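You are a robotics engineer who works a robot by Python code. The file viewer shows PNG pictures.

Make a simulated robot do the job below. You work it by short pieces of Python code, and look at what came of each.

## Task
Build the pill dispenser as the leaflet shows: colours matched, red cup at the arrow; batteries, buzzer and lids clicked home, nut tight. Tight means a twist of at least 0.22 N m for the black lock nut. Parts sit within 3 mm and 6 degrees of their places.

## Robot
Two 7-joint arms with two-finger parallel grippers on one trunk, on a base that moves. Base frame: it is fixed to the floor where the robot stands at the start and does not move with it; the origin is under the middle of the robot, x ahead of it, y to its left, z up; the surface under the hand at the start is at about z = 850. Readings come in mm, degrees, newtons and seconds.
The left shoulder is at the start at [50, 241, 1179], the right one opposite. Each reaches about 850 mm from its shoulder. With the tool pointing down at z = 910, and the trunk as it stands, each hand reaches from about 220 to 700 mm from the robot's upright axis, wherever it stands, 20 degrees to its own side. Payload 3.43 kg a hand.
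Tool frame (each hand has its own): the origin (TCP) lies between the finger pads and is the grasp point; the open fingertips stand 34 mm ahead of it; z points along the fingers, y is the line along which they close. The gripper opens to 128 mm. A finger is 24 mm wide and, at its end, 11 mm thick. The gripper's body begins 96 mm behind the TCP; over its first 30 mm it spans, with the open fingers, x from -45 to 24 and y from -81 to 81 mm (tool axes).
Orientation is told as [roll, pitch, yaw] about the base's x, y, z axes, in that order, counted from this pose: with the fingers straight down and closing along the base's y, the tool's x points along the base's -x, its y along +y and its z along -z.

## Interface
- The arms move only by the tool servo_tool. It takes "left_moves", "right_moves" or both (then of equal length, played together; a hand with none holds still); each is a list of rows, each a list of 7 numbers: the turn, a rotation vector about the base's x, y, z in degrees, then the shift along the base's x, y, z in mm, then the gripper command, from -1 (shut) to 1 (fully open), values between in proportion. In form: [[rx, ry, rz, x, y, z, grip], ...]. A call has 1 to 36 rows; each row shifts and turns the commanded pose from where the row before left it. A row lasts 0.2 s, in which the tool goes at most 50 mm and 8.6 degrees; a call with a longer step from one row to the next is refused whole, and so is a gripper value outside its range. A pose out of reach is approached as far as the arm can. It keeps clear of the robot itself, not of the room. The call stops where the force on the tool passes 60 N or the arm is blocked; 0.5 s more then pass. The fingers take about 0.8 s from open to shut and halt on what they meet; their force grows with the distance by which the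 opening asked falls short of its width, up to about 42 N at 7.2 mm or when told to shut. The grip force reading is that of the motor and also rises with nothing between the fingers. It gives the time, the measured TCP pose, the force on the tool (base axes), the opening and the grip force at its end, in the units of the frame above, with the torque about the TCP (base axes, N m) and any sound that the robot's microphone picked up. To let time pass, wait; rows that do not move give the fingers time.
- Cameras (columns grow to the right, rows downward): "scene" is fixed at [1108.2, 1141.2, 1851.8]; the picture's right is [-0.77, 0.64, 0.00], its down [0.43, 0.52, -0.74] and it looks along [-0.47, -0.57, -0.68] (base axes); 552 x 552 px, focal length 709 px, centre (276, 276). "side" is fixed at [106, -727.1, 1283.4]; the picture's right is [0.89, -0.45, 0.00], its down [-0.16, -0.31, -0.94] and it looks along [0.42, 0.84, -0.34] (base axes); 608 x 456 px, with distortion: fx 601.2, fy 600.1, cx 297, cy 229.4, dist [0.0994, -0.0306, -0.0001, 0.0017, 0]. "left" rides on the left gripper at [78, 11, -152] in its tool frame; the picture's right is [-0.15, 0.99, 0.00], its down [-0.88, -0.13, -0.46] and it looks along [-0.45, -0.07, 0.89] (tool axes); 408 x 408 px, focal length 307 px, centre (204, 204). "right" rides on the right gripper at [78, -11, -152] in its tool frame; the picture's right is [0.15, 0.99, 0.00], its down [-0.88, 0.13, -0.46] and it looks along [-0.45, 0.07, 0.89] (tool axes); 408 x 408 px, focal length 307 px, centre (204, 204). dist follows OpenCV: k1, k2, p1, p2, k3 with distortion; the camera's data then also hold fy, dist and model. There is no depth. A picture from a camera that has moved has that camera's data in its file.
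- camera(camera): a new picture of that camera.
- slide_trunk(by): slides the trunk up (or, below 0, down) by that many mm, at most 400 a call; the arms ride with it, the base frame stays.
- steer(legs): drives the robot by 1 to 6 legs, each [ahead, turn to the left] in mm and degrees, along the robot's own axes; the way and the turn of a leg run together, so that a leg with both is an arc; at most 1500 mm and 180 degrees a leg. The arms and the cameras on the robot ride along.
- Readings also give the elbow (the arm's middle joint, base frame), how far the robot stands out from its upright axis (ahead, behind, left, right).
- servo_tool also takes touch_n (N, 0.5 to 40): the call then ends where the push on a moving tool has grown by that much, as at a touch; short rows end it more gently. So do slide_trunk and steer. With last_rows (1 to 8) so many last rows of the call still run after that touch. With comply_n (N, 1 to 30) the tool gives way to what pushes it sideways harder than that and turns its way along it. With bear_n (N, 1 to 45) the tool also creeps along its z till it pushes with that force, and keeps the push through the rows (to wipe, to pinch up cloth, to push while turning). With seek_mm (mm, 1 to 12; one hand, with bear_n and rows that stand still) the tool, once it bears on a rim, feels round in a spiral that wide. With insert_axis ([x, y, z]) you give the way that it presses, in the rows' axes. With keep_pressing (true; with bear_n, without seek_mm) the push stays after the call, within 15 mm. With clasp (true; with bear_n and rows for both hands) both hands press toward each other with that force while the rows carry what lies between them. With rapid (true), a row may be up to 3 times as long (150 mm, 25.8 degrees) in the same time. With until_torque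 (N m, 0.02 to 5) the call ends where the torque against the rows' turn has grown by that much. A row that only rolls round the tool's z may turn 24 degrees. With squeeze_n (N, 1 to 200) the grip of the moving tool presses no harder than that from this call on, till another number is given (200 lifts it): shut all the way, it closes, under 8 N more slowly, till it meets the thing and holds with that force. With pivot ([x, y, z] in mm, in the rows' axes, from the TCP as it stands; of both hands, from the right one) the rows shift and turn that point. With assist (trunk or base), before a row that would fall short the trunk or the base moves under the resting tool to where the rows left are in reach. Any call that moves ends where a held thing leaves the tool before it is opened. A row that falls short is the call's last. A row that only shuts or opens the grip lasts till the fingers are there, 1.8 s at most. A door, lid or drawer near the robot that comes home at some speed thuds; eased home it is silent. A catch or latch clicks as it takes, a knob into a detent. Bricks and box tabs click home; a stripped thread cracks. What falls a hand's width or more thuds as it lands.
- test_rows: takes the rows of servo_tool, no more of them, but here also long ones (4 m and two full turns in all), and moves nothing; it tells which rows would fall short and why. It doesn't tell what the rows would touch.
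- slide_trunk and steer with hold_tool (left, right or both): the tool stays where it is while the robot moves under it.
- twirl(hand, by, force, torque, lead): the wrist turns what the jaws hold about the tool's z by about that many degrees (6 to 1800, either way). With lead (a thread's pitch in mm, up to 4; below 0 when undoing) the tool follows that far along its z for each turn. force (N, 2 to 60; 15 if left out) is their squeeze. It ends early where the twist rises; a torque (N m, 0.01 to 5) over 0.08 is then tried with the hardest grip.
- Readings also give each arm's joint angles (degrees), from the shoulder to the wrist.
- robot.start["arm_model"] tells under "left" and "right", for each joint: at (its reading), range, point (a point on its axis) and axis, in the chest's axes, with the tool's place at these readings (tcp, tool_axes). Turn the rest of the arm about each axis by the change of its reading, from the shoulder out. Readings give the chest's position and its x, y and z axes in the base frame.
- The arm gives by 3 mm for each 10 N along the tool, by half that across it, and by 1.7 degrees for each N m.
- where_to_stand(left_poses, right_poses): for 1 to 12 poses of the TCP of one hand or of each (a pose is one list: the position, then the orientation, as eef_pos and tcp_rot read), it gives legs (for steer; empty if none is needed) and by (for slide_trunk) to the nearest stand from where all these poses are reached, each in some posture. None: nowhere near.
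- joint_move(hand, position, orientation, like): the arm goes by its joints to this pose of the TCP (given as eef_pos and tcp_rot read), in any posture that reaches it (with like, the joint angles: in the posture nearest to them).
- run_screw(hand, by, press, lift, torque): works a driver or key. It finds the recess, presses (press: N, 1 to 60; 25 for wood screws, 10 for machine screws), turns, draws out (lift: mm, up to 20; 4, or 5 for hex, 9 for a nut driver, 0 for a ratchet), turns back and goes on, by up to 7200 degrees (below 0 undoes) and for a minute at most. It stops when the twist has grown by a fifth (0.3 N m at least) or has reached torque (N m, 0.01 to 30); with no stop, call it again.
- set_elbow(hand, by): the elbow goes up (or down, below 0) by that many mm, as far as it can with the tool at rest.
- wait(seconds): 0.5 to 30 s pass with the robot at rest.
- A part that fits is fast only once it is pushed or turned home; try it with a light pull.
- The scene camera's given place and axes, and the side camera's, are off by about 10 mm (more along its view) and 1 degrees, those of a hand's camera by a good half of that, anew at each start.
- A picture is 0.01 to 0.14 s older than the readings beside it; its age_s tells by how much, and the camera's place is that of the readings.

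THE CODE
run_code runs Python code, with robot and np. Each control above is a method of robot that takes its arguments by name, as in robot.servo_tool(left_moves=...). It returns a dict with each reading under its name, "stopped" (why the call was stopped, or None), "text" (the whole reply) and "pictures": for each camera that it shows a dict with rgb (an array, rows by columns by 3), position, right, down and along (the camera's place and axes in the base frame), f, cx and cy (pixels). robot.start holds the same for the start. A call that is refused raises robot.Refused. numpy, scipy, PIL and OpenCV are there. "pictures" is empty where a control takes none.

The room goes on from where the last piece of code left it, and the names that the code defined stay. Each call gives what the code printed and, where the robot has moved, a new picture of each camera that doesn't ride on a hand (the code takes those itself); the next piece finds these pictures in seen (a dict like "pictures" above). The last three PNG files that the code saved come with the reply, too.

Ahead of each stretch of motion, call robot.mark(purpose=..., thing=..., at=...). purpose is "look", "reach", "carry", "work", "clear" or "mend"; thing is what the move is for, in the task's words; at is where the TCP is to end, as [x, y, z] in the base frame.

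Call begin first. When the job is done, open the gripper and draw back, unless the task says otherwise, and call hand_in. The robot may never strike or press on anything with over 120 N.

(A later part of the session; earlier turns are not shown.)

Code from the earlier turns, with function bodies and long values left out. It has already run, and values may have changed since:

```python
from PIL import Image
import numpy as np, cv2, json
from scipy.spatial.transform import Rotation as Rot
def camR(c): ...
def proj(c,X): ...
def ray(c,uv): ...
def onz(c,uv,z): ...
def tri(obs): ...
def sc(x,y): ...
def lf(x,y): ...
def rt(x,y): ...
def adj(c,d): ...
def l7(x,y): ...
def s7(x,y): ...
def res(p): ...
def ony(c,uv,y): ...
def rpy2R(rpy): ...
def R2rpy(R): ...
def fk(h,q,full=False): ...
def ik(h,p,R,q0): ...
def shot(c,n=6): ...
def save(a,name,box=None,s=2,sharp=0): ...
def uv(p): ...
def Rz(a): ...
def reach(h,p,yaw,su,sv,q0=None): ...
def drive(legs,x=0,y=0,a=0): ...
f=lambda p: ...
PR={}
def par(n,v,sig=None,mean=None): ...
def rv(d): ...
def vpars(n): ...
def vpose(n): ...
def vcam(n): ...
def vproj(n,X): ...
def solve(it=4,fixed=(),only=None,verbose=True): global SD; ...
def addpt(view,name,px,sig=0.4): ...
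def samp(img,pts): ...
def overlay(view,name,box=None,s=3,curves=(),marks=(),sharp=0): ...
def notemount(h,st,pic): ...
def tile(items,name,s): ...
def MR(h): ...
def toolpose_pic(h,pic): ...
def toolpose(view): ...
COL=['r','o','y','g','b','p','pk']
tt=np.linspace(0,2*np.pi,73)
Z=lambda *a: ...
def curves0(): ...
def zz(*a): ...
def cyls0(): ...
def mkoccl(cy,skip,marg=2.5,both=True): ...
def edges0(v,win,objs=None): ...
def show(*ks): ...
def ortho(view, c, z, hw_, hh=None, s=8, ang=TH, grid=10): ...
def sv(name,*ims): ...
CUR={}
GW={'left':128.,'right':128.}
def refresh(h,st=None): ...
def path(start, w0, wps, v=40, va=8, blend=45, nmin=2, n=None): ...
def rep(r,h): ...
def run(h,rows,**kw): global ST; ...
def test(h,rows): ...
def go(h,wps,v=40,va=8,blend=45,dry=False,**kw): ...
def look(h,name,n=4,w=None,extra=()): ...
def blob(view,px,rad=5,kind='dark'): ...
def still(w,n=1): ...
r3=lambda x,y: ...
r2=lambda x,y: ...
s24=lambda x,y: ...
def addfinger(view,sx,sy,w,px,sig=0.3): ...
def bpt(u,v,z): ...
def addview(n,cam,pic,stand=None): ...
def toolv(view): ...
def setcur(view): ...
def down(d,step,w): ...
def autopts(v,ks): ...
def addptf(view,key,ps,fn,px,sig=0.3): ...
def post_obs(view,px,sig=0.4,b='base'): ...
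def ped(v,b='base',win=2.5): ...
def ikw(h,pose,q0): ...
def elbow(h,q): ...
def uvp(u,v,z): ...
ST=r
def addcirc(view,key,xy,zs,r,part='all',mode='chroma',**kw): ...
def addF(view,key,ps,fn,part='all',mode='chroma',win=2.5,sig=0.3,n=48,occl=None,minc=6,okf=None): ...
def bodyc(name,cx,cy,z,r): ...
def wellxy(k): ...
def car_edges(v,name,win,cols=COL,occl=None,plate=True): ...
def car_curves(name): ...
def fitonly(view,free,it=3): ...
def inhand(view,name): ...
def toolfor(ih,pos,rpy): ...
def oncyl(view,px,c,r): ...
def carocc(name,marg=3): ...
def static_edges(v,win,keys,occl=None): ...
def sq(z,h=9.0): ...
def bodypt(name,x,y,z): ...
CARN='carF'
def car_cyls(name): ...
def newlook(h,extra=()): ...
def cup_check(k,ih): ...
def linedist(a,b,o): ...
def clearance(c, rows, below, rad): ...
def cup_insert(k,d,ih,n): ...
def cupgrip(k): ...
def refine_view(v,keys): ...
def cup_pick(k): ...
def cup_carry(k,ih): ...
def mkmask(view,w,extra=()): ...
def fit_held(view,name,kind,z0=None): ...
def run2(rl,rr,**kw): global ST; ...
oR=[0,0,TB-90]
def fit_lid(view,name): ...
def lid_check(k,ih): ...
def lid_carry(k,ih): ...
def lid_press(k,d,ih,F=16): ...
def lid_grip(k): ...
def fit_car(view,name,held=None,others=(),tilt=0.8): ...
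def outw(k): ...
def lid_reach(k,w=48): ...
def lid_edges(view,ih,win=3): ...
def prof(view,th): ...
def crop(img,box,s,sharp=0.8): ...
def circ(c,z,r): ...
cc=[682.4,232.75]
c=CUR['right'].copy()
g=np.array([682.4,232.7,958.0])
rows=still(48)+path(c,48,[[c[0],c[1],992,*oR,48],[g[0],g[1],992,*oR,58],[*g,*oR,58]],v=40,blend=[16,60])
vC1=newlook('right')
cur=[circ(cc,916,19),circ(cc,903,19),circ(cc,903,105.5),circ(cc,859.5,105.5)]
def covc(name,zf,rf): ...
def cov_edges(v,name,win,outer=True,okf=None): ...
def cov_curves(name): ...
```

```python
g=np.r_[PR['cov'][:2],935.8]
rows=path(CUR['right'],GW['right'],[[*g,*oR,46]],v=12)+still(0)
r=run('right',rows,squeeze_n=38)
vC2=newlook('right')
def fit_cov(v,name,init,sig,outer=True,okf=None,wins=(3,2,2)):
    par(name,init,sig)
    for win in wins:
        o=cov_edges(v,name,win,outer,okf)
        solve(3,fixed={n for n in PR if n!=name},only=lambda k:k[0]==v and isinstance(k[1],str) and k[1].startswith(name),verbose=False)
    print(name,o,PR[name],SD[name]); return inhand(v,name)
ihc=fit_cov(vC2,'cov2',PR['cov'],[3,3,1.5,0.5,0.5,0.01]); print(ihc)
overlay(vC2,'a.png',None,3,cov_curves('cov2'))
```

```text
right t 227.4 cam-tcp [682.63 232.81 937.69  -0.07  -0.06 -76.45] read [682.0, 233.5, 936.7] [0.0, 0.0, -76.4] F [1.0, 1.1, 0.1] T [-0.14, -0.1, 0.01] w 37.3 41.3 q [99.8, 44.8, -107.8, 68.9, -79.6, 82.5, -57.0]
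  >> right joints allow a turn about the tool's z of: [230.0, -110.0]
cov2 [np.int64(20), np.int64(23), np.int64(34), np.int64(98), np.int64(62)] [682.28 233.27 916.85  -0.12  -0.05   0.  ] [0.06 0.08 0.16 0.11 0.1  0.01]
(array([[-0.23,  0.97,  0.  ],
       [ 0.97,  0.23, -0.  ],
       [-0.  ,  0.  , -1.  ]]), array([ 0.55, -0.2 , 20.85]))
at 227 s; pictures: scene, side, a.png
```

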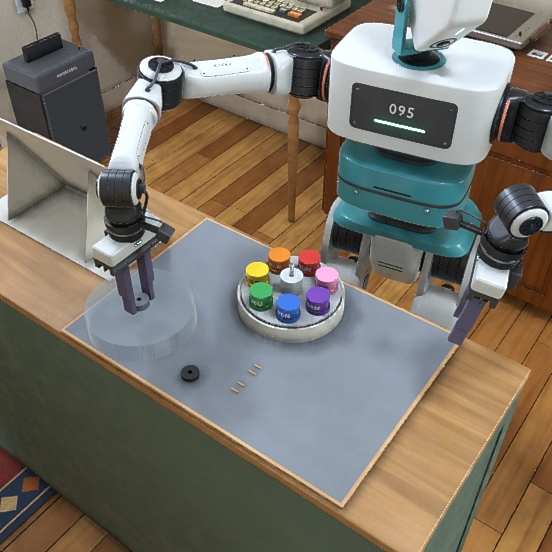

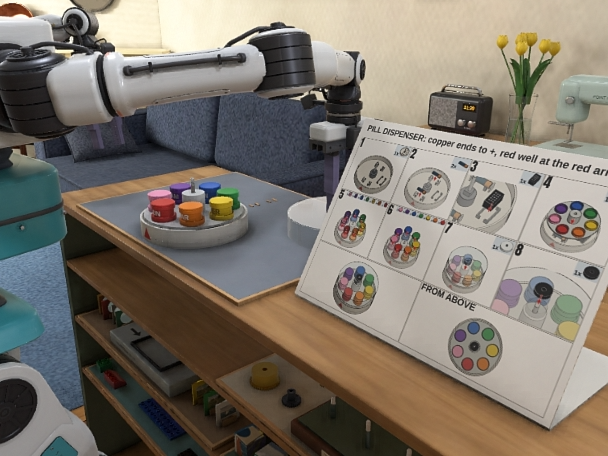

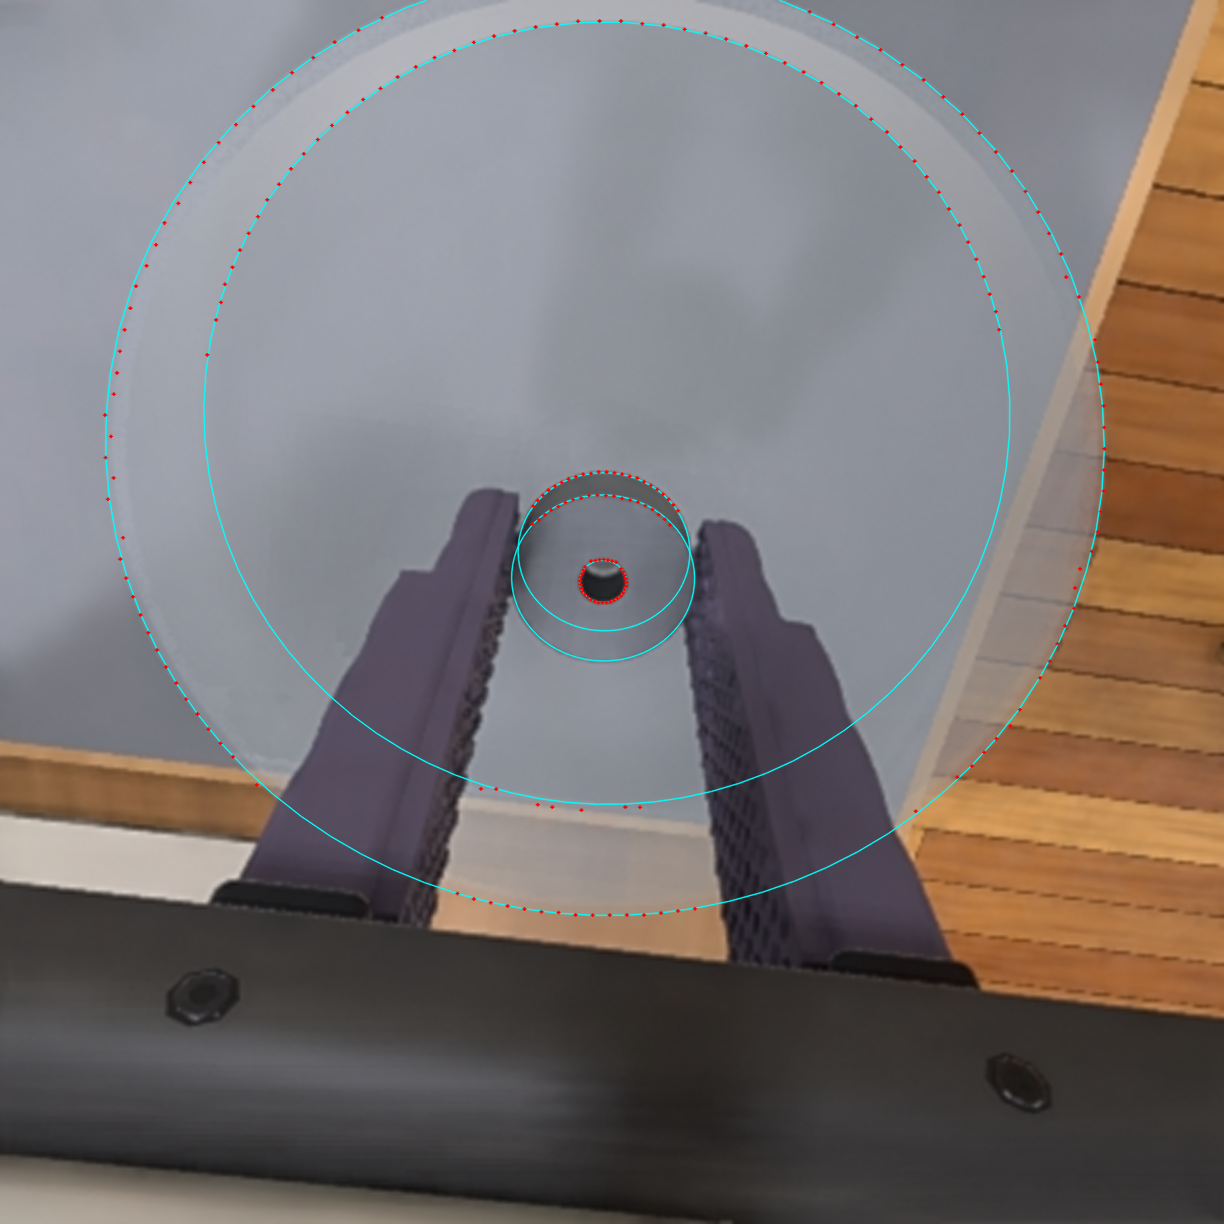

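```python
c=CUR['right'].copy()
Rc=rpy2R(oR)@ihc[0]; Q=Rot.from_rotvec(np.cross(Rc[:,2],[0,0,1])).as_matrix(); Rt=Q@rpy2R(oR); o=list(R2rpy(Rt)); print(o)
T=np.r_[np.r_[PR['base']+[0.3,0.2],zz('h_post')+6+16.2]-Rt@ihc[1],o]; print(T)
rows=path(c,0,[[c[0],c[1],1045,*o,0],[T[0],T[1],1070,*o,0],[*T,0]],v=32,blend=[55,30])
Pp=np.vstack([c[:3],c[:3]+np.cumsum(np.array(rows)[:,3:6],0)])
print(np.c_[np.linalg.norm(Pp[:,:2]-PR['base'],axis=1),Pp[:,2]-77.7].round(0).tolist(),test('right',rows))
```

```text
[np.float64(-0.09282400399360936), np.float64(0.06914258949699399), np.float64(-76.30005600843761)]
[ 431.27  385.85 1007.68   -0.09    0.07  -76.3 ]
[[295.0, 860.0], [295.0, 871.0], [295.0, 897.0], [294.0, 927.0], [281.0, 955.0], [254.0, 970.0], [224.0, 973.0], [193.0, 976.0], [162.0, 979.0], [131.0, 981.0], [100.0, 984.0], [70.0, 986.0], [39.0, 989.0], [9.0, 985.0], [1.0, 956.0], [1.0, 937.0], [1.0, 930.0]] every row is in reach
at 227 s; pictures: scene, side
```

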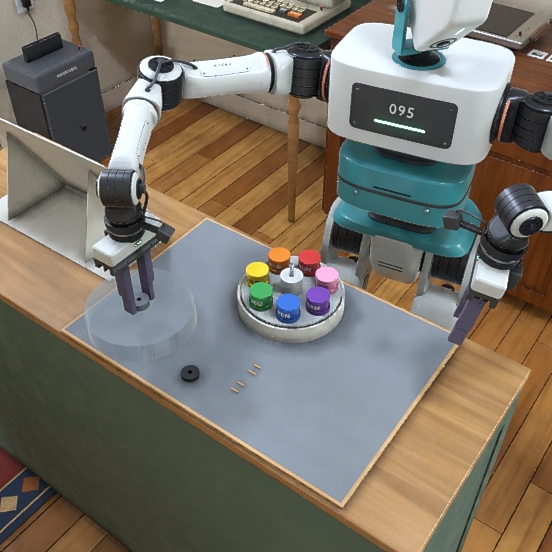

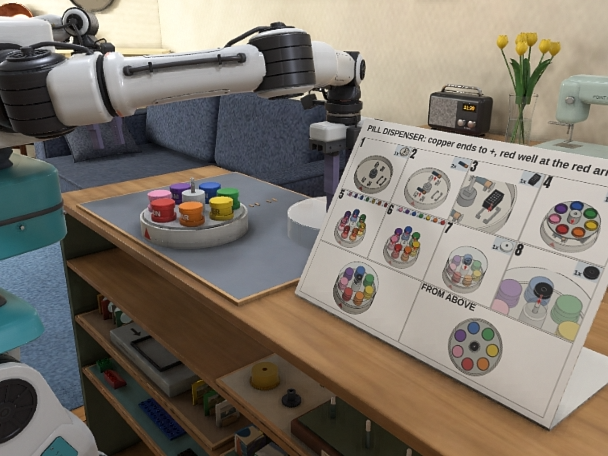

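```python
robot.mark(purpose='carry',thing='clear cover',at=[float(T[0]),float(T[1]),972.0])
r=run('right',rows)
vC3=newlook('right')
R,p=toolv(vC3); init=np.r_[p+R@ihc[1],Rot.from_matrix(R@ihc[0]).as_euler('xyz',degrees=True)]; par('cov3',init)
print(PR['r_rim'],zz('h_base'),PR['base'])
overlay(vC3,'a.png',None,3,cov_curves('cov3')+[circ(PR['base'],zz('h_base'),105.5)])
overlay(vC3,'b.png',None,3,sharp=0.5)
```

```text
right t 231.1 cam-tcp [ 432.2   384.59 1006.69   -0.03    0.25  -76.16] read [431.2, 383.5, 1005.7] [0.0, 0.1, -76.1] F [-0.3, -0.1, -2.2] T [0.0, 0.02, 0.03] w 37.3 41.7 q [111.7, 33.2, -102.7, 111.3, -73.2, 83.1, -4.6]
  >> right joints allow a turn about the tool's z of: [200.0, -170.0]
[103.93] 893.9972256759416 [430.6  386.15]
at 231 s; pictures: scene, side, a.png, b.png
```

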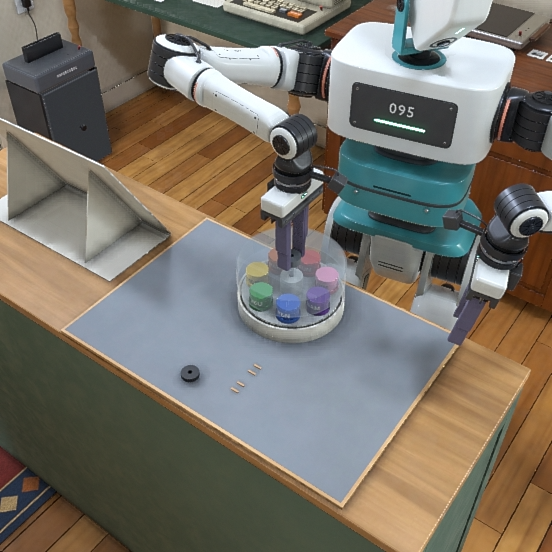

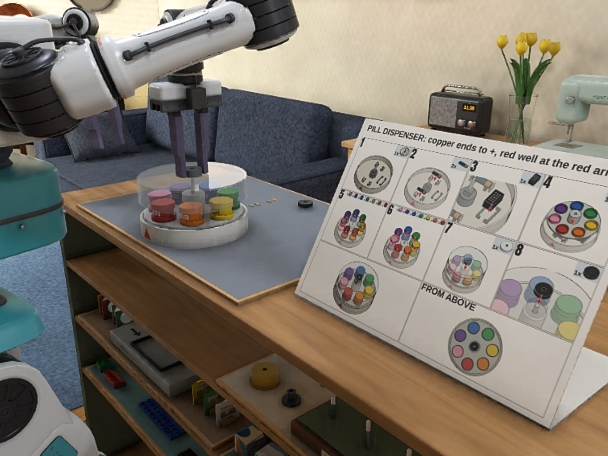

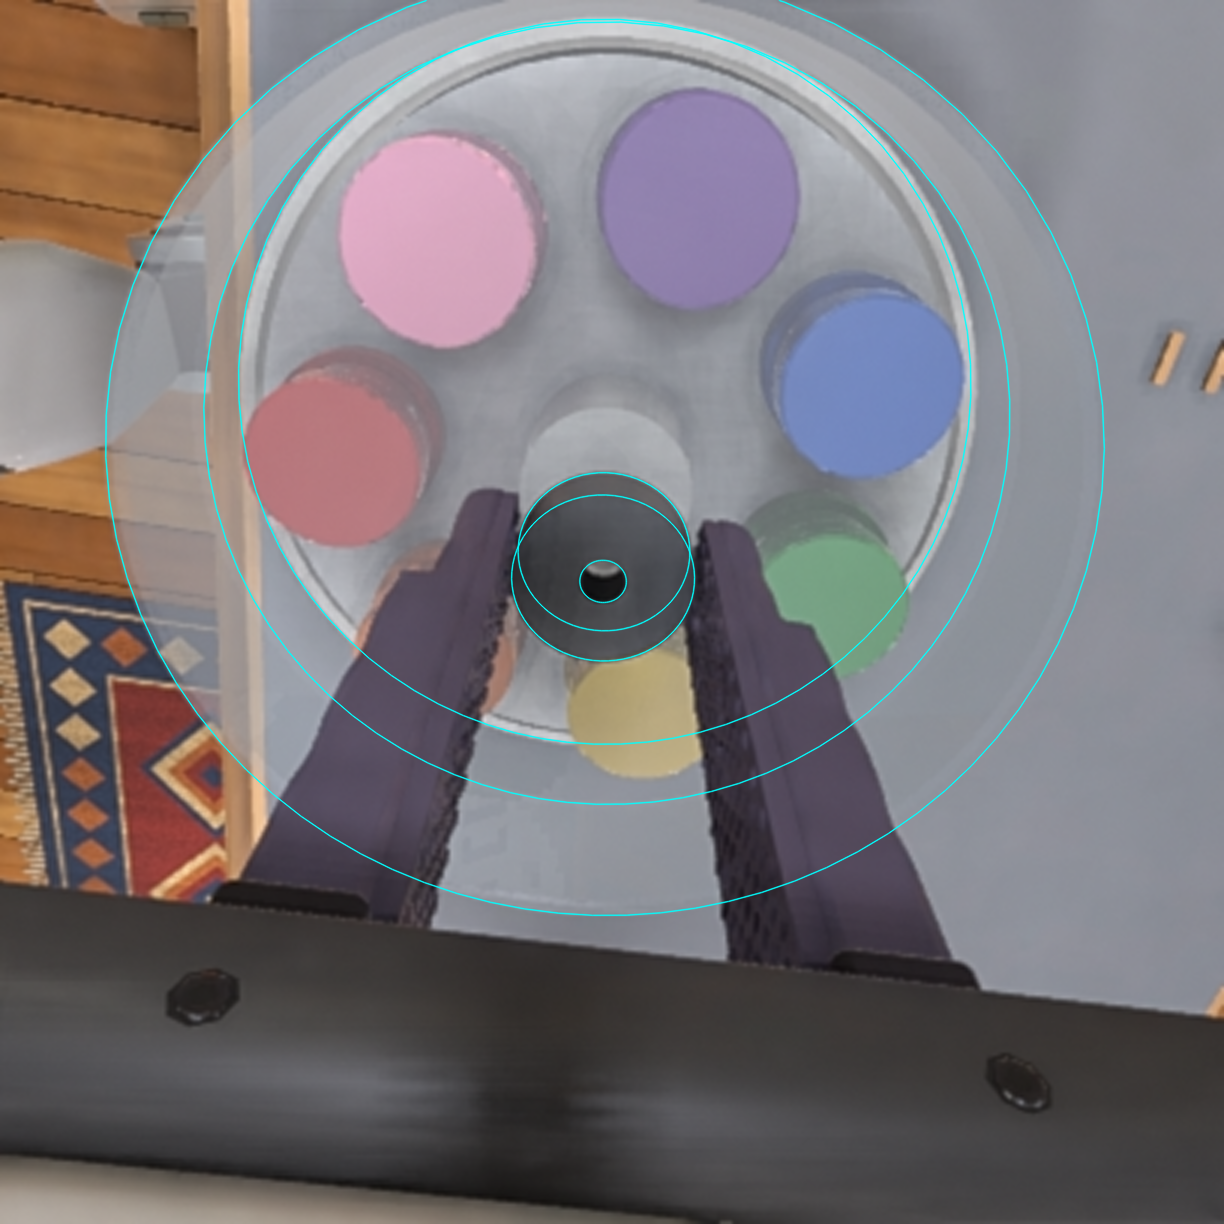

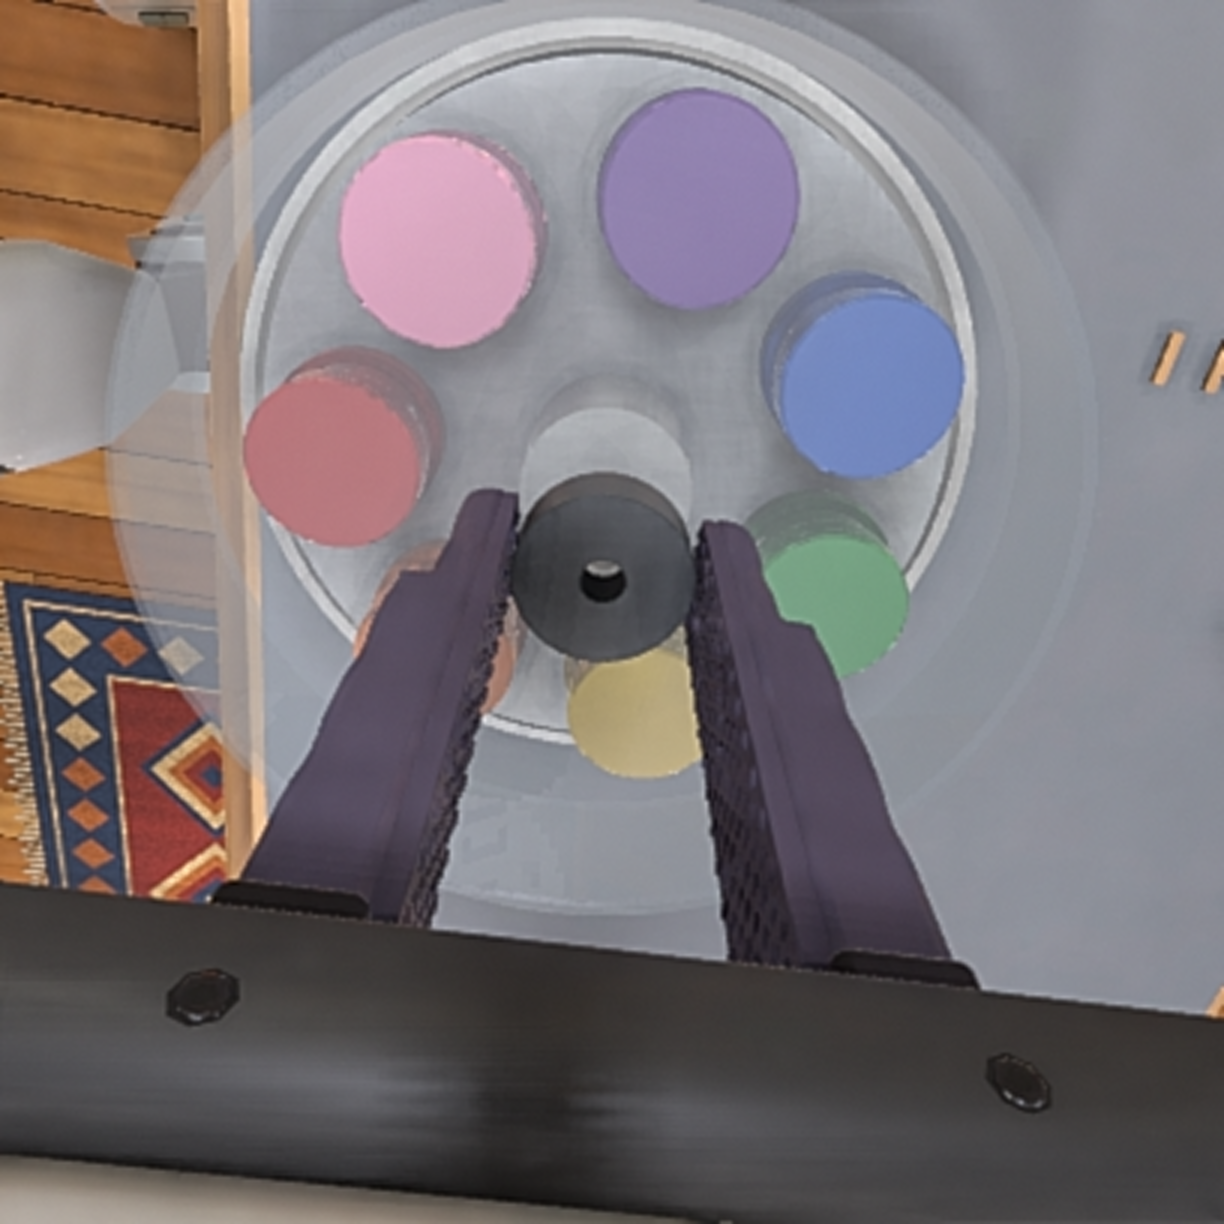

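```python
par('bs',[105.5,102.0,70.6],[0.01,1.5,1.5])
def lidcyl():
    return {'l'+k:(bodypt(CARN,*wellxy(k),0)[:2],25.5,897,934) for k in COL}
def base_edges(v,name,win,okf=None):
    oc=mkoccl(lidcyl(),[],1.5,False); o=[]
    o.append(addF(v,name+'o',[name,'bs'],lambda th:bodyc(name,0,0,0,PR['bs'][0])(th),'far','bright',win=win,n=144,minc=8,occl=oc,okf=okf))
    o.append(addF(v,name+'o2',[name,'bs'],lambda th:bodyc(name,0,0,0,PR['bs'][0])(th),'near','bright',win=win,n=144,minc=8,occl=oc,okf=okf))
    o.append(addF(v,name+'i',[name,'bs'],lambda th:bodyc(name,0,0,0,PR['bs'][1])(th),'all','dark',win=min(win,2),n=144,minc=8,occl=oc,okf=okf))
    return o
vs=['Rx53','Rx55','Rx58','Rx59','Rx49','Rx45',vC3]
for v in vs:
    nm='bs_'+v; par(nm,[*PR['base'],894,0,0,0],[3,3,1.5,0.15,0.15,0.01])
for win in (3,2,2):
    for v in vs: o=base_edges(v,'bs_'+v,win)
    solve(3,fixed={n for n in PR if not n.startswith('bs')},only=lambda k:isinstance(k[1],str) and k[1].startswith('bs_'))
print(PR['bs'])
ims=[]
for v in vs:
    nm='bs_'+v; print(v,PR[nm],SD[nm][:3])
for v in vs[:6]:
    nm='bs_'+v; q=vproj(v,bodypt(nm,0,0,70.6)[None])[0]
    overlay(v,'t.png',(q[0]-22,q[1]-22,q[0]+22,q[1]+22),9,[bodyc(nm,0,0,70.6,4)(tt)],sharp=0.3); a=np.array(Image.open('t.png')); ims.append(np.pad(a,((0,396-a.shape[0]),(0,396-a.shape[1]),(0,0))))
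Image.fromarray(np.vstack([np.hstack(ims[:3]),np.hstack(ims[3:])])).save('a.png')
overlay(vC3,'b.png',None,3,[bodyc('bs_'+vC3,0,0,0,r_)(tt) for r_ in PR['bs'][:2]]+[bodyc('bs_'+vC3,0,0,41.5,22.2)(tt)])
import os; os.remove('t.png')
```

```text
rms 0.85 597
rms 0.88 603
rms 0.89 606
[105.5  101.32  70.6 ]
Rx53 [430.37 386.7  894.47   0.01   0.01   0.  ] [0.15 0.12 0.39]
Rx55 [430.78 386.87 894.78  -0.    -0.     0.  ] [0.15 0.11 0.42]
Rx58 [431.08 387.   895.55  -0.01  -0.02   0.  ] [0.18 0.42 0.7 ]
Rx59 [430.86 386.31 895.15  -0.01  -0.01   0.  ] [0.18 0.39 0.57]
Rx49 [430.07 387.52 894.81   0.    -0.01   0.  ] [0.19 0.12 0.48]
Rx45 [430.17 385.71 895.06   0.01  -0.     0.  ] [0.13 0.14 0.48]
Rx62 [431.47 386.83 895.44  -0.01  -0.02   0.  ] [0.13 0.11 0.3 ]
at 231 s; pictures: a.png, b.png
```

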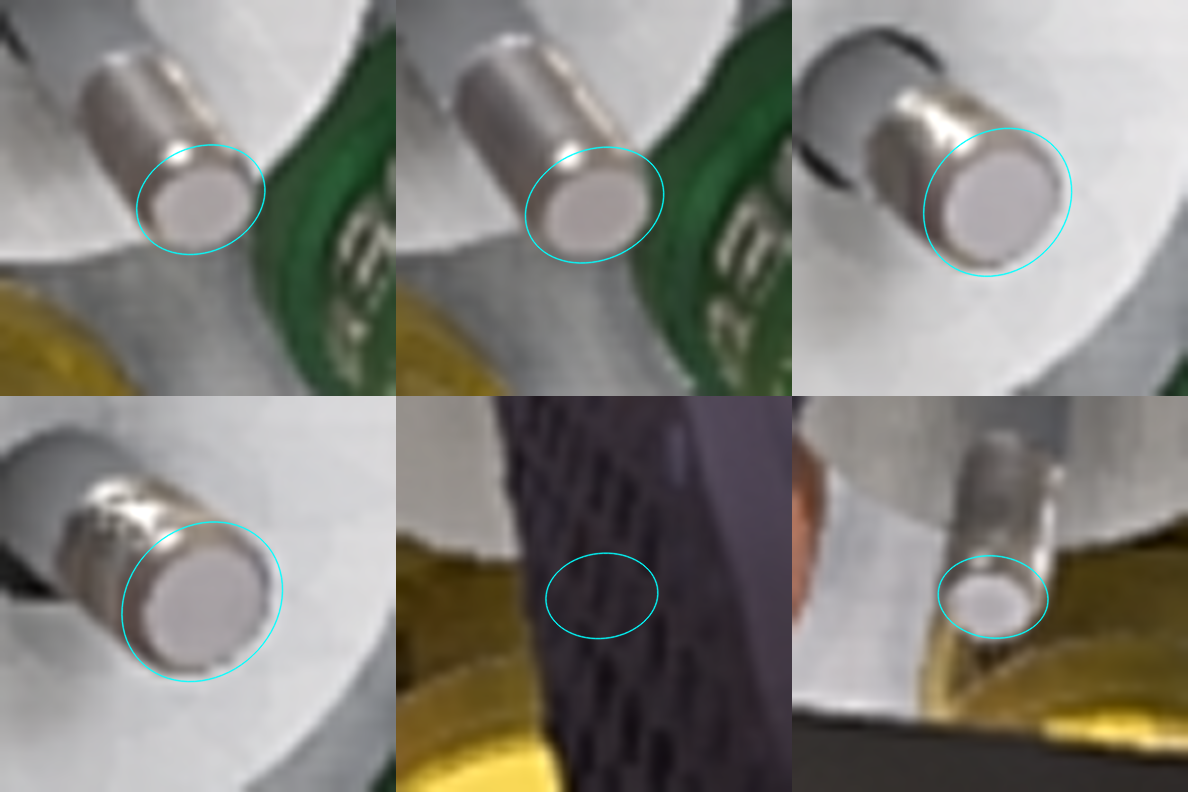

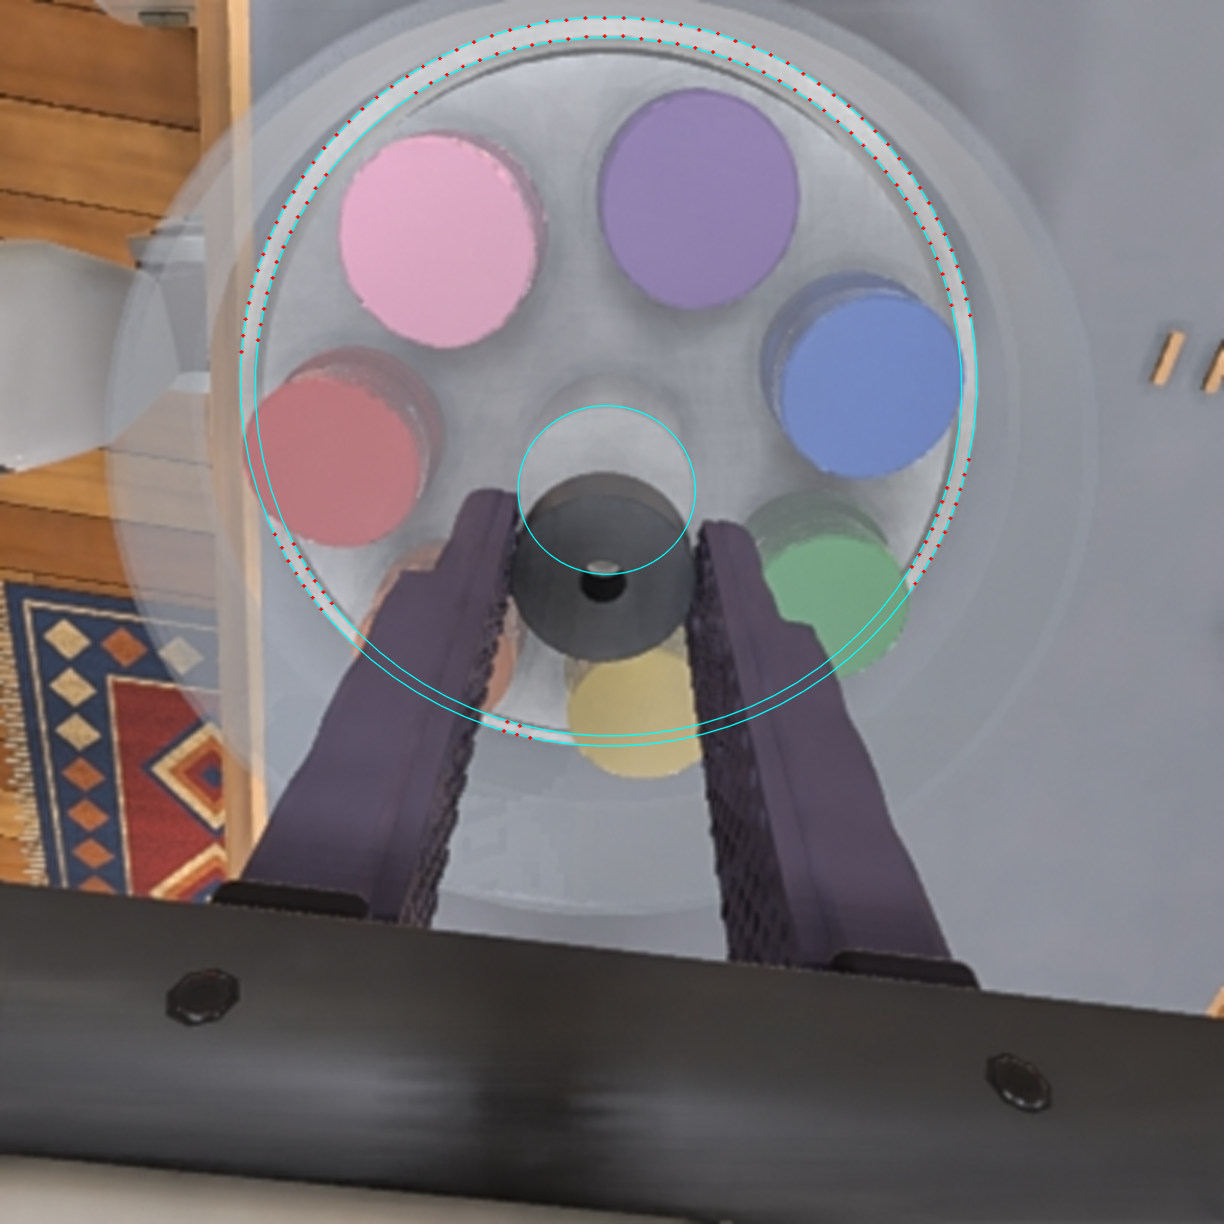

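```python
ihc3=fit_cov(vC3,'cov3',init,[0.5,0.5,0.5,0.3,0.3,0.01],okf=None,outer=True,wins=(2,2)); print(ihc3[1],ihc[1])
hole=bodypt('cov3',0,0,-16.2); post=bodypt('bs_'+vC3,0,0,70.6); dd=post-hole; print('post - hole',dd, 'rim gap',bodypt('cov3',0,0,-56.8)[2]-PR['bs_'+vC3][2])
```

```text
cov3 [0, np.int64(23), np.int64(25), np.int64(89), np.int64(65)] [431.84 385.09 985.69   0.24   0.12   0.28] [0.06 0.09 0.17 0.12 0.11 0.01]
[ 0.48 -0.22 21.  ] [ 0.55 -0.2  20.85]
post - hole [-0.36  1.68 -3.45] rim gap 33.44902753624069
at 231 s; pictures: none, as the robot has not moved
```

```python
rows=[[0,0,0,-0.35,1.1,-0.3,-1],[0,0,0,-0.2,0.6,-0.9,-1]]+down(8,2,0)+down(20,4,0)+down(10,2,0)
r=run('right',rows,touch_n=5)
vC4=newlook('right')
R,p=toolv(vC4); init=np.r_[p+R@ihc[1],Rot.from_matrix(R@ihc[0]).as_euler('xyz',degrees=True)]; par('cov4',init)
print(init, 'rim z',bodypt('cov4',0,0,-56.8))
overlay(vC4,'a.png',None,3,cov_curves('cov4')[:3],sharp=0.4)
```

```text
right t 234.7 cam-tcp [430.58 387.98 974.58  -0.17   0.31 -76.1 ] read [430.8, 386.5, 974.9] [0.0, 0.1, -76.1] F [0.2, 0.2, -1.7] T [0.0, 0.02, 0.03] w 37.3 41.6 q [109.4, 32.5, -105.5, 112.1, -76.5, 79.5, -3.6]
  >> right joints allow a turn about the tool's z of: [200.0, -170.0] | stopped in row 16 (right hand): the force on the tool changed by as much as was asked; the commanded pose now lies on the row's line, as far along as the tool got
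[430.17 388.56 953.74   0.22   0.13   0.34] rim z [430.04 388.77 896.94]
at 235 s; pictures: scene, side, a.png
```

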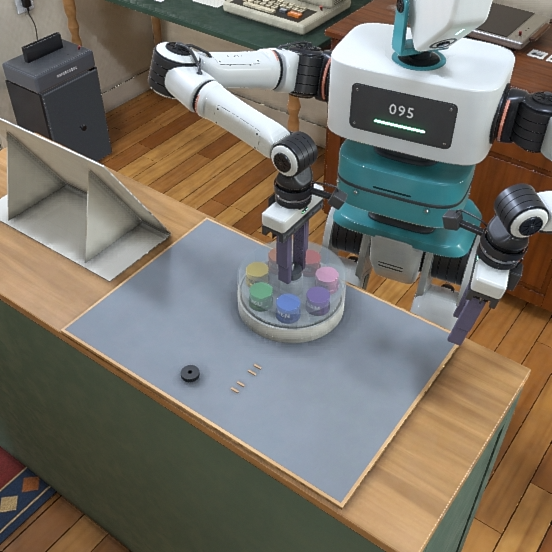

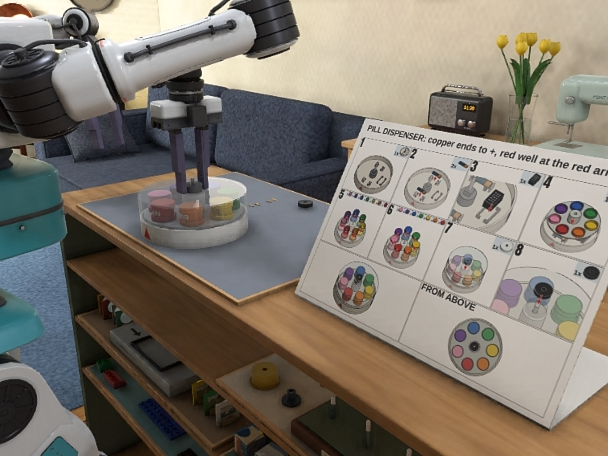

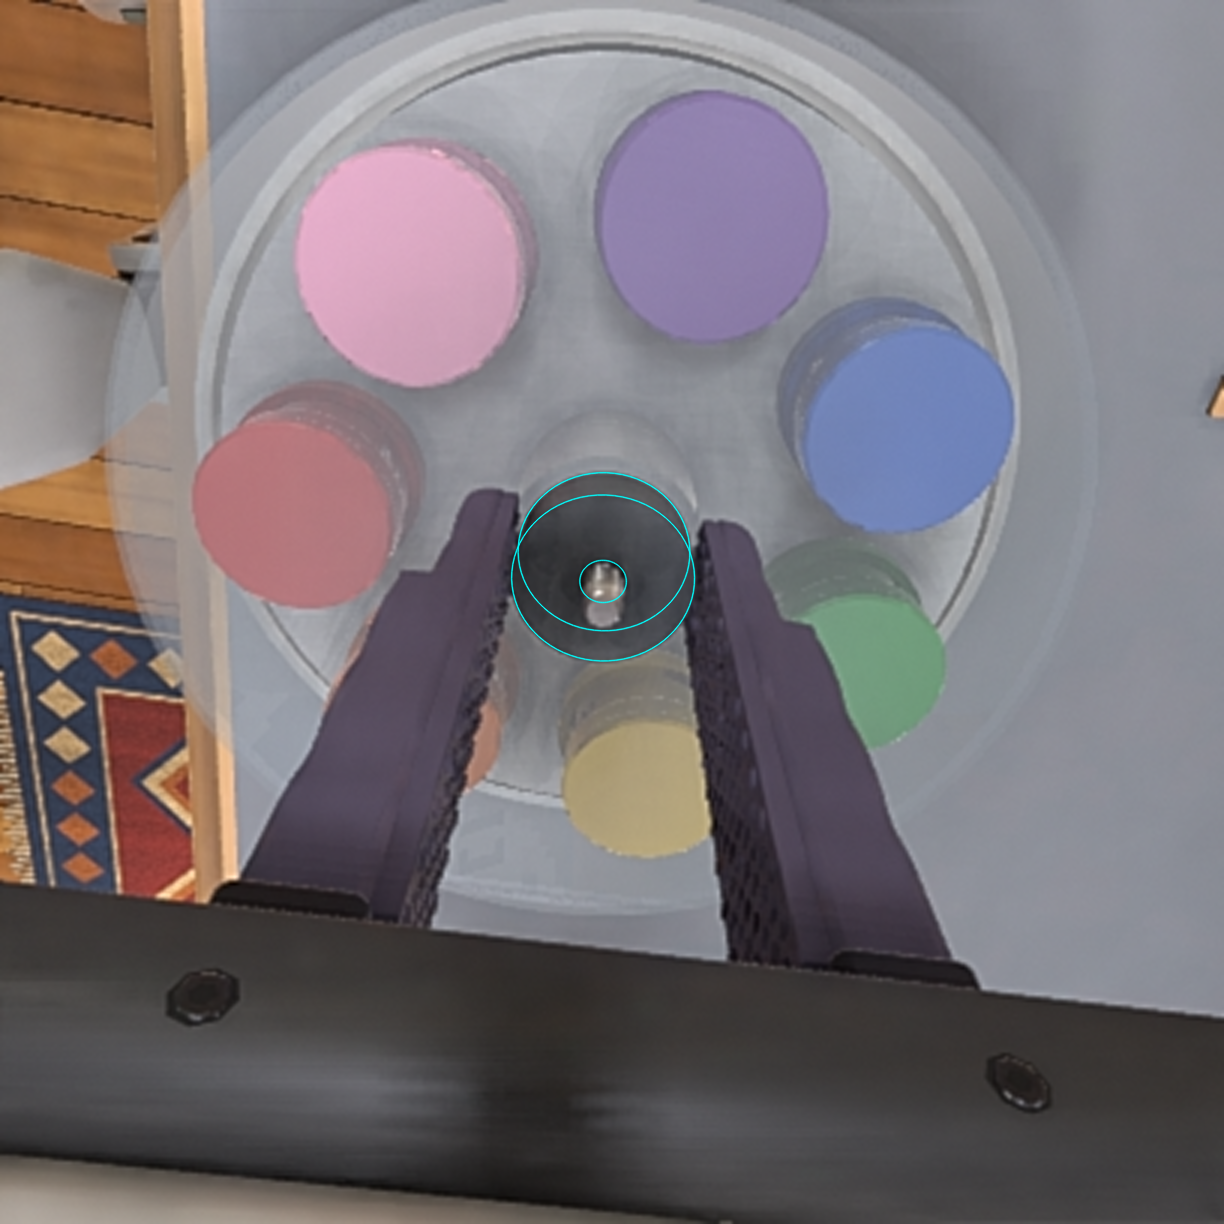

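```python
def fit_base(v,wins=(3,2,2)):
    nm='bs_'+v; par(nm,[*PR['base'],895,0,0,0],[3,3,1.5,0.15,0.15,0.01])
    for win in wins:
        o=base_edges(v,nm,win)
        solve(3,fixed={n for n in PR if n!=nm},only=lambda k:k[0]==v and isinstance(k[1],str) and k[1].startswith(nm),verbose=False)
    print(nm,o,PR[nm],SD[nm][:3]); return nm
nm=fit_base(vC4)
print('rim gap',bodypt('cov4',0,0,-56.8)-PR[nm][:3],'post above boss',bodypt(nm,0,0,70.6)-PR['cov4'][:3])
overlay(vC4,'a.png',(160,150,245,230),10,[bodyc(nm,0,0,70.6,2.9)(tt)]+cov_curves('cov4')[:3],sharp=0.4)
sd=shot('side',12); Image.fromarray(crop(sd['rgb'],(125,160,265,260),9,0.6)).save('b.png')
# nut
par('nut',[690,403,870,0,0,0],[6,6,2,0.01,0.01,0.01]); par('nt',[17.5,10,4.3],[2,2,1])
pts={'R11':(273+(903-560)/7,147+254/7),'R12':(280+354/7,165+(797-560)/7),'Rx41':(342+(887-560)/7,216+(818-560)/7)}
X,res=tri([(vcam(k),np.array(p)) for k,p in pts.items()]+[(vcam('scene7'),blob('scene7',(190,372),4))]); print(X,res)
```

```text
bs_Rx63 [np.int64(38), 0, np.int64(46)] [430.36 386.24 895.56   0.05  -0.02   0.  ] [0.2  0.19 0.4 ]
rim gap [-0.32  2.53  1.38] post above boss [ 0.17 -2.38 12.42]
[693.48 408.98 870.63] [array([-0.1, -0.9]), array([-0.3,  0.8]), array([0.2, 0.4]), array([0.1, 0.1])]
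at 235 s; pictures: a.png, b.png
```

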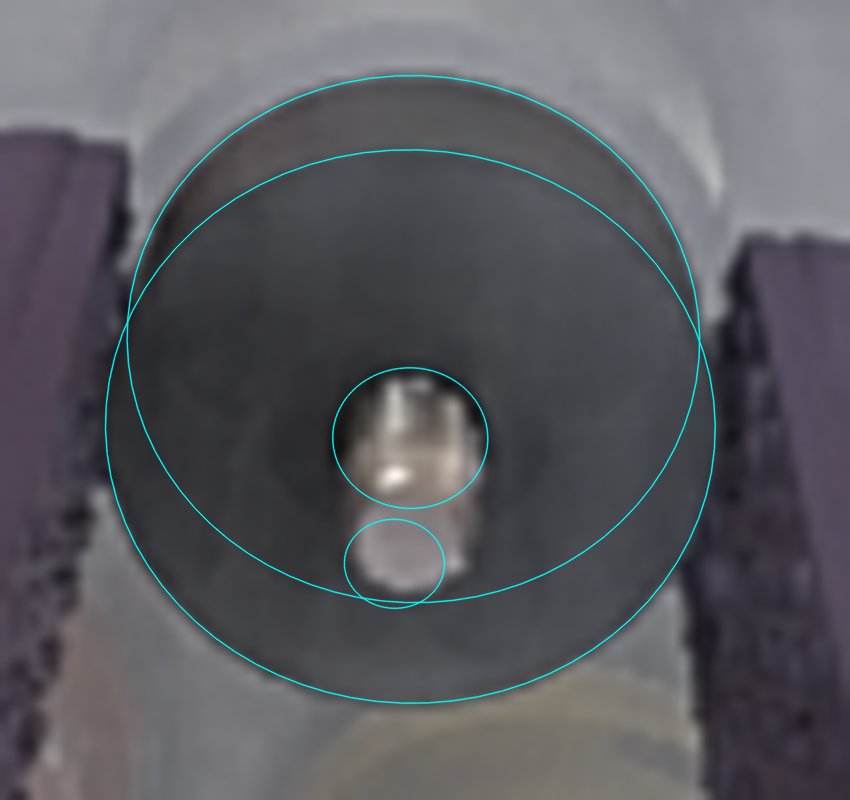

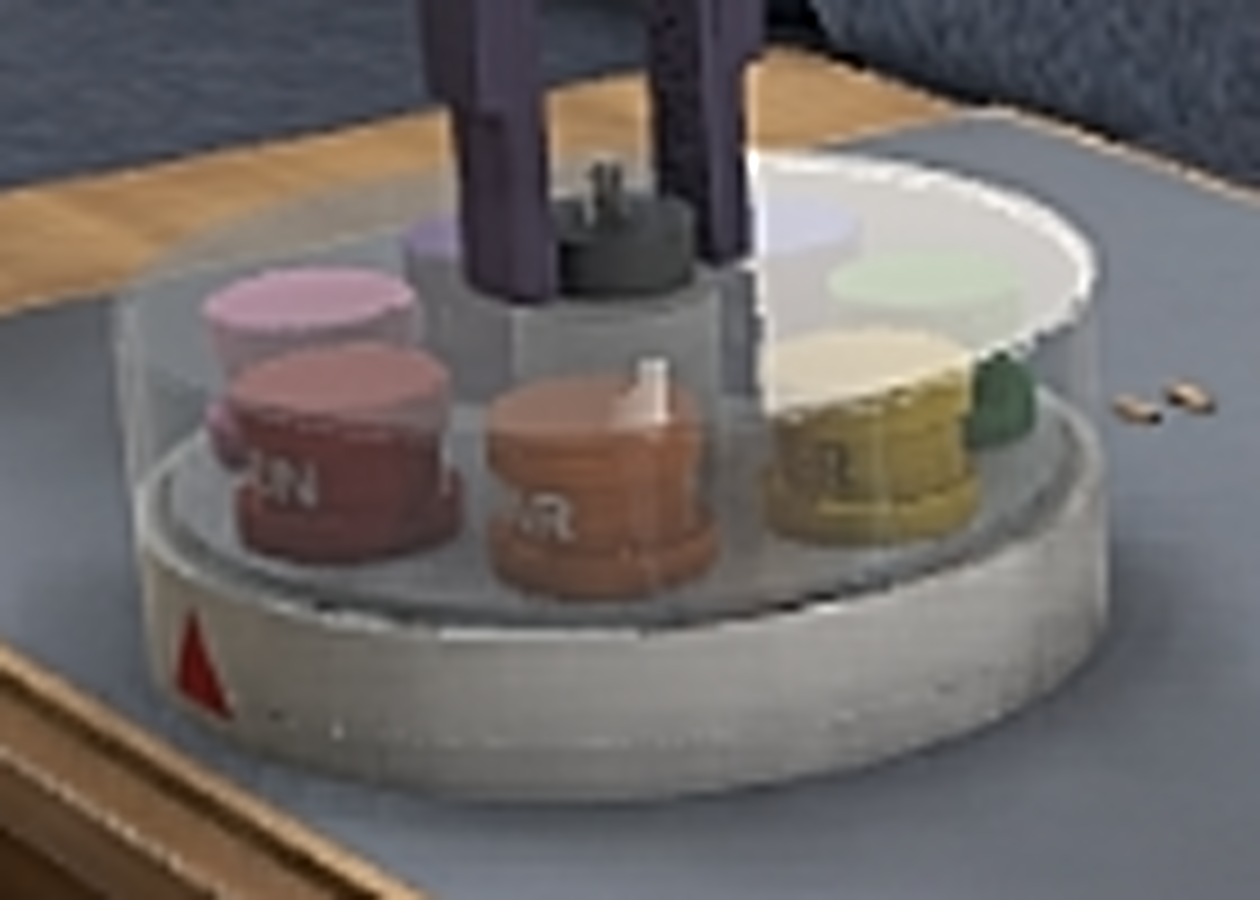

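```python
par('nut',[693.5,409,870.6,0,0,0],[6,6,2,0.01,0.01,0.01]); par('nt',[17.5,11,4.3],[2,2,1])
def nutc(name,zf,rf): return lambda th: bodyc(name,0,0,zf(PR['nt']),rf(PR['nt']))(th)
def nut_edges(v,name,win,bottom=True,okf=None):
    ps=[name,'nt']; o=[]
    o.append(addF(v,name+'f',ps,nutc(name,lambda c:0,lambda c:c[0]),'far','dark',win=win,n=72,minc=8,sig=0.5,okf=okf))
    o.append(addF(v,name+'n',ps,nutc(name,lambda c:0,lambda c:c[0]),'near','bright',win=min(win,2),n=72,minc=8,sig=0.5,okf=okf))
    if bottom: o.append(addF(v,name+'b',ps,nutc(name,lambda c:-c[1],lambda c:c[0]),'near','dark',win=win,n=72,minc=8,sig=0.5,okf=okf))
    o.append(addF(v,name+'h',ps,nutc(name,lambda c:0,lambda c:c[2]),'all','dark',win=min(win,2),n=36,minc=10,sig=0.25))
    return o
nv=['R11','R12','R8','Rx41','Rx42']
for win in (3,2,2):
    for v in nv: o=nut_edges(v,'nut',win)
    solve(3,fixed={n for n in PR if n not in ['nut','nt']+['v_'+v for v in nv]},only=lambda k:isinstance(k[1],str) and k[1].startswith('nut'))
print(PR['nut'],PR['nt'],SD['nut'],SD['nt'])
def nut_curves(name):
    c=PR['nt']; return [bodyc(name,0,0,z,r)(tt) for z,r in((0,c[0]),(-c[1],c[0]),(0,c[2]))]
overlay('R12','a.png',(285,160,365,240),10,nut_curves('nut'))
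c=CUR['right'].copy(); gN=PR['nut'][:2]; oN=[0,0,-10]
rows=still(50)+path(c,50,[[c[0],c[1],1018,*oR,50],[*gN,980,0,0,-20,54],[*gN,914,*oN,54]],v=40,blend=[14,60])
Pp=np.vstack([c[:3],c[:3]+np.cumsum(np.array(rows)[:,3:6],0)])
print(np.c_[np.linalg.norm(Pp[:,:2]-PR['base'],axis=1),Pp[:,2]-34].round(0).tolist())
print(test('right',rows+down(20,10,54)))
```

```text
rms 0.63 546
rms 0.6 547
rms 0.6 548
[693.35 408.87 871.12   0.     0.    -0.  ] [16.72  8.73  4.08] [0.71 0.5  0.97 0.01 0.01 0.01] [0.11 0.23 0.04]
[[2.0, 941.0], [2.0, 941.0], [2.0, 954.0], [7.0, 982.0], [43.0, 978.0], [78.0, 973.0], [113.0, 968.0], [148.0, 963.0], [183.0, 958.0], [218.0, 952.0], [248.0, 940.0], [264.0, 912.0], [264.0, 889.0], [264.0, 880.0]]
every row is in reach
at 235 s; pictures: scene, side, a.png
```

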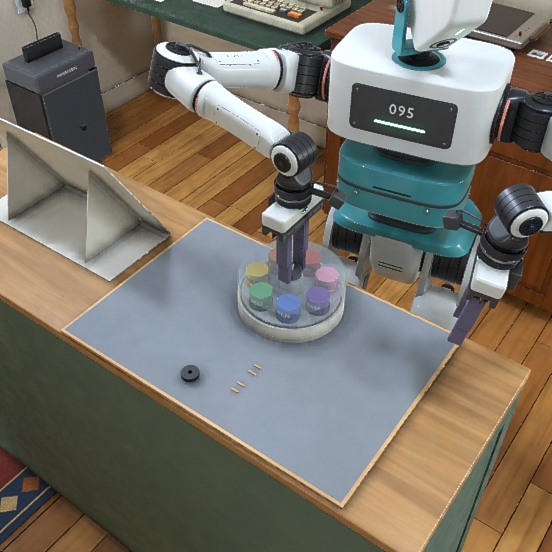

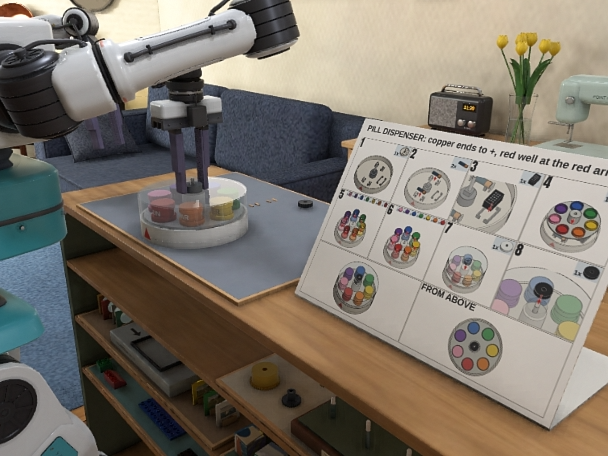

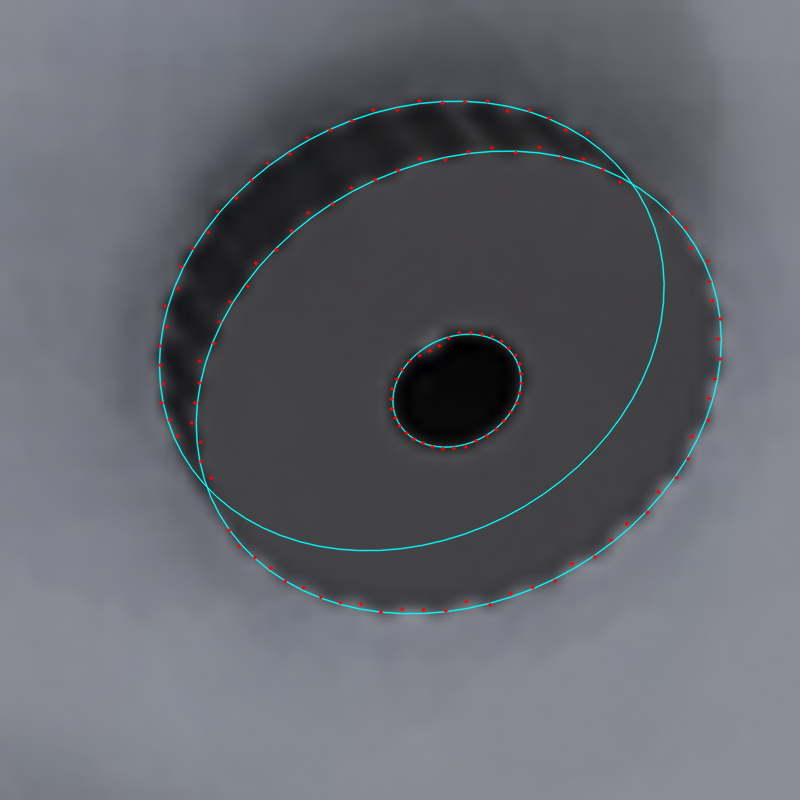

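```python
robot.mark(purpose='reach',thing='black lock nut',at=[float(gN[0]),float(gN[1]),893.8])
r=run('right',rows)
vN1=newlook('right')
def fit_nut(v,name,init,sig,wins=(4,2,2),free=(),**kw):
    par(name,init,sig)
    for win in wins:
        o=nut_edges(v,name,win,**kw)
        solve(3,fixed={n for n in PR if n!=name and n not in free},only=lambda k:k[0]==v and isinstance(k[1],str) and k[1].startswith(name),verbose=False)
    print(name,o,PR[name],SD[name]); return inhand(v,name)
print(fit_nut(vN1,'nu1',PR['nut'],[4,4,0.8,0.01,0.01,0.01])[1])
overlay(vN1,'a.png',(150,120,260,220),9,nut_curves('nu1'))
```

```text
right t 238.2 cam-tcp [692.65 409.73 913.05  -0.15   0.18 -10.2 ] read [693.3, 408.7, 912.9] [0.0, 0.0, -10.3] F [-0.6, 0.5, 0.9] T [-0.02, 0.0, 0.03] w 54.2 0.1 q [90.6, 10.3, -101.2, 30.4, -80.1, 85.0, -126.1]
  >> right joints allow a turn about the tool's z of: [300.0, -40.0]
nu1 [np.int64(33), np.int64(9), np.int64(29), np.int64(36)] [691.65 408.66 871.09   0.    -0.     0.  ] [0.27 0.07 0.65 0.01 0.01 0.01]
[ 0.66 -1.13 41.97]
at 238 s; pictures: scene, side, a.png
```

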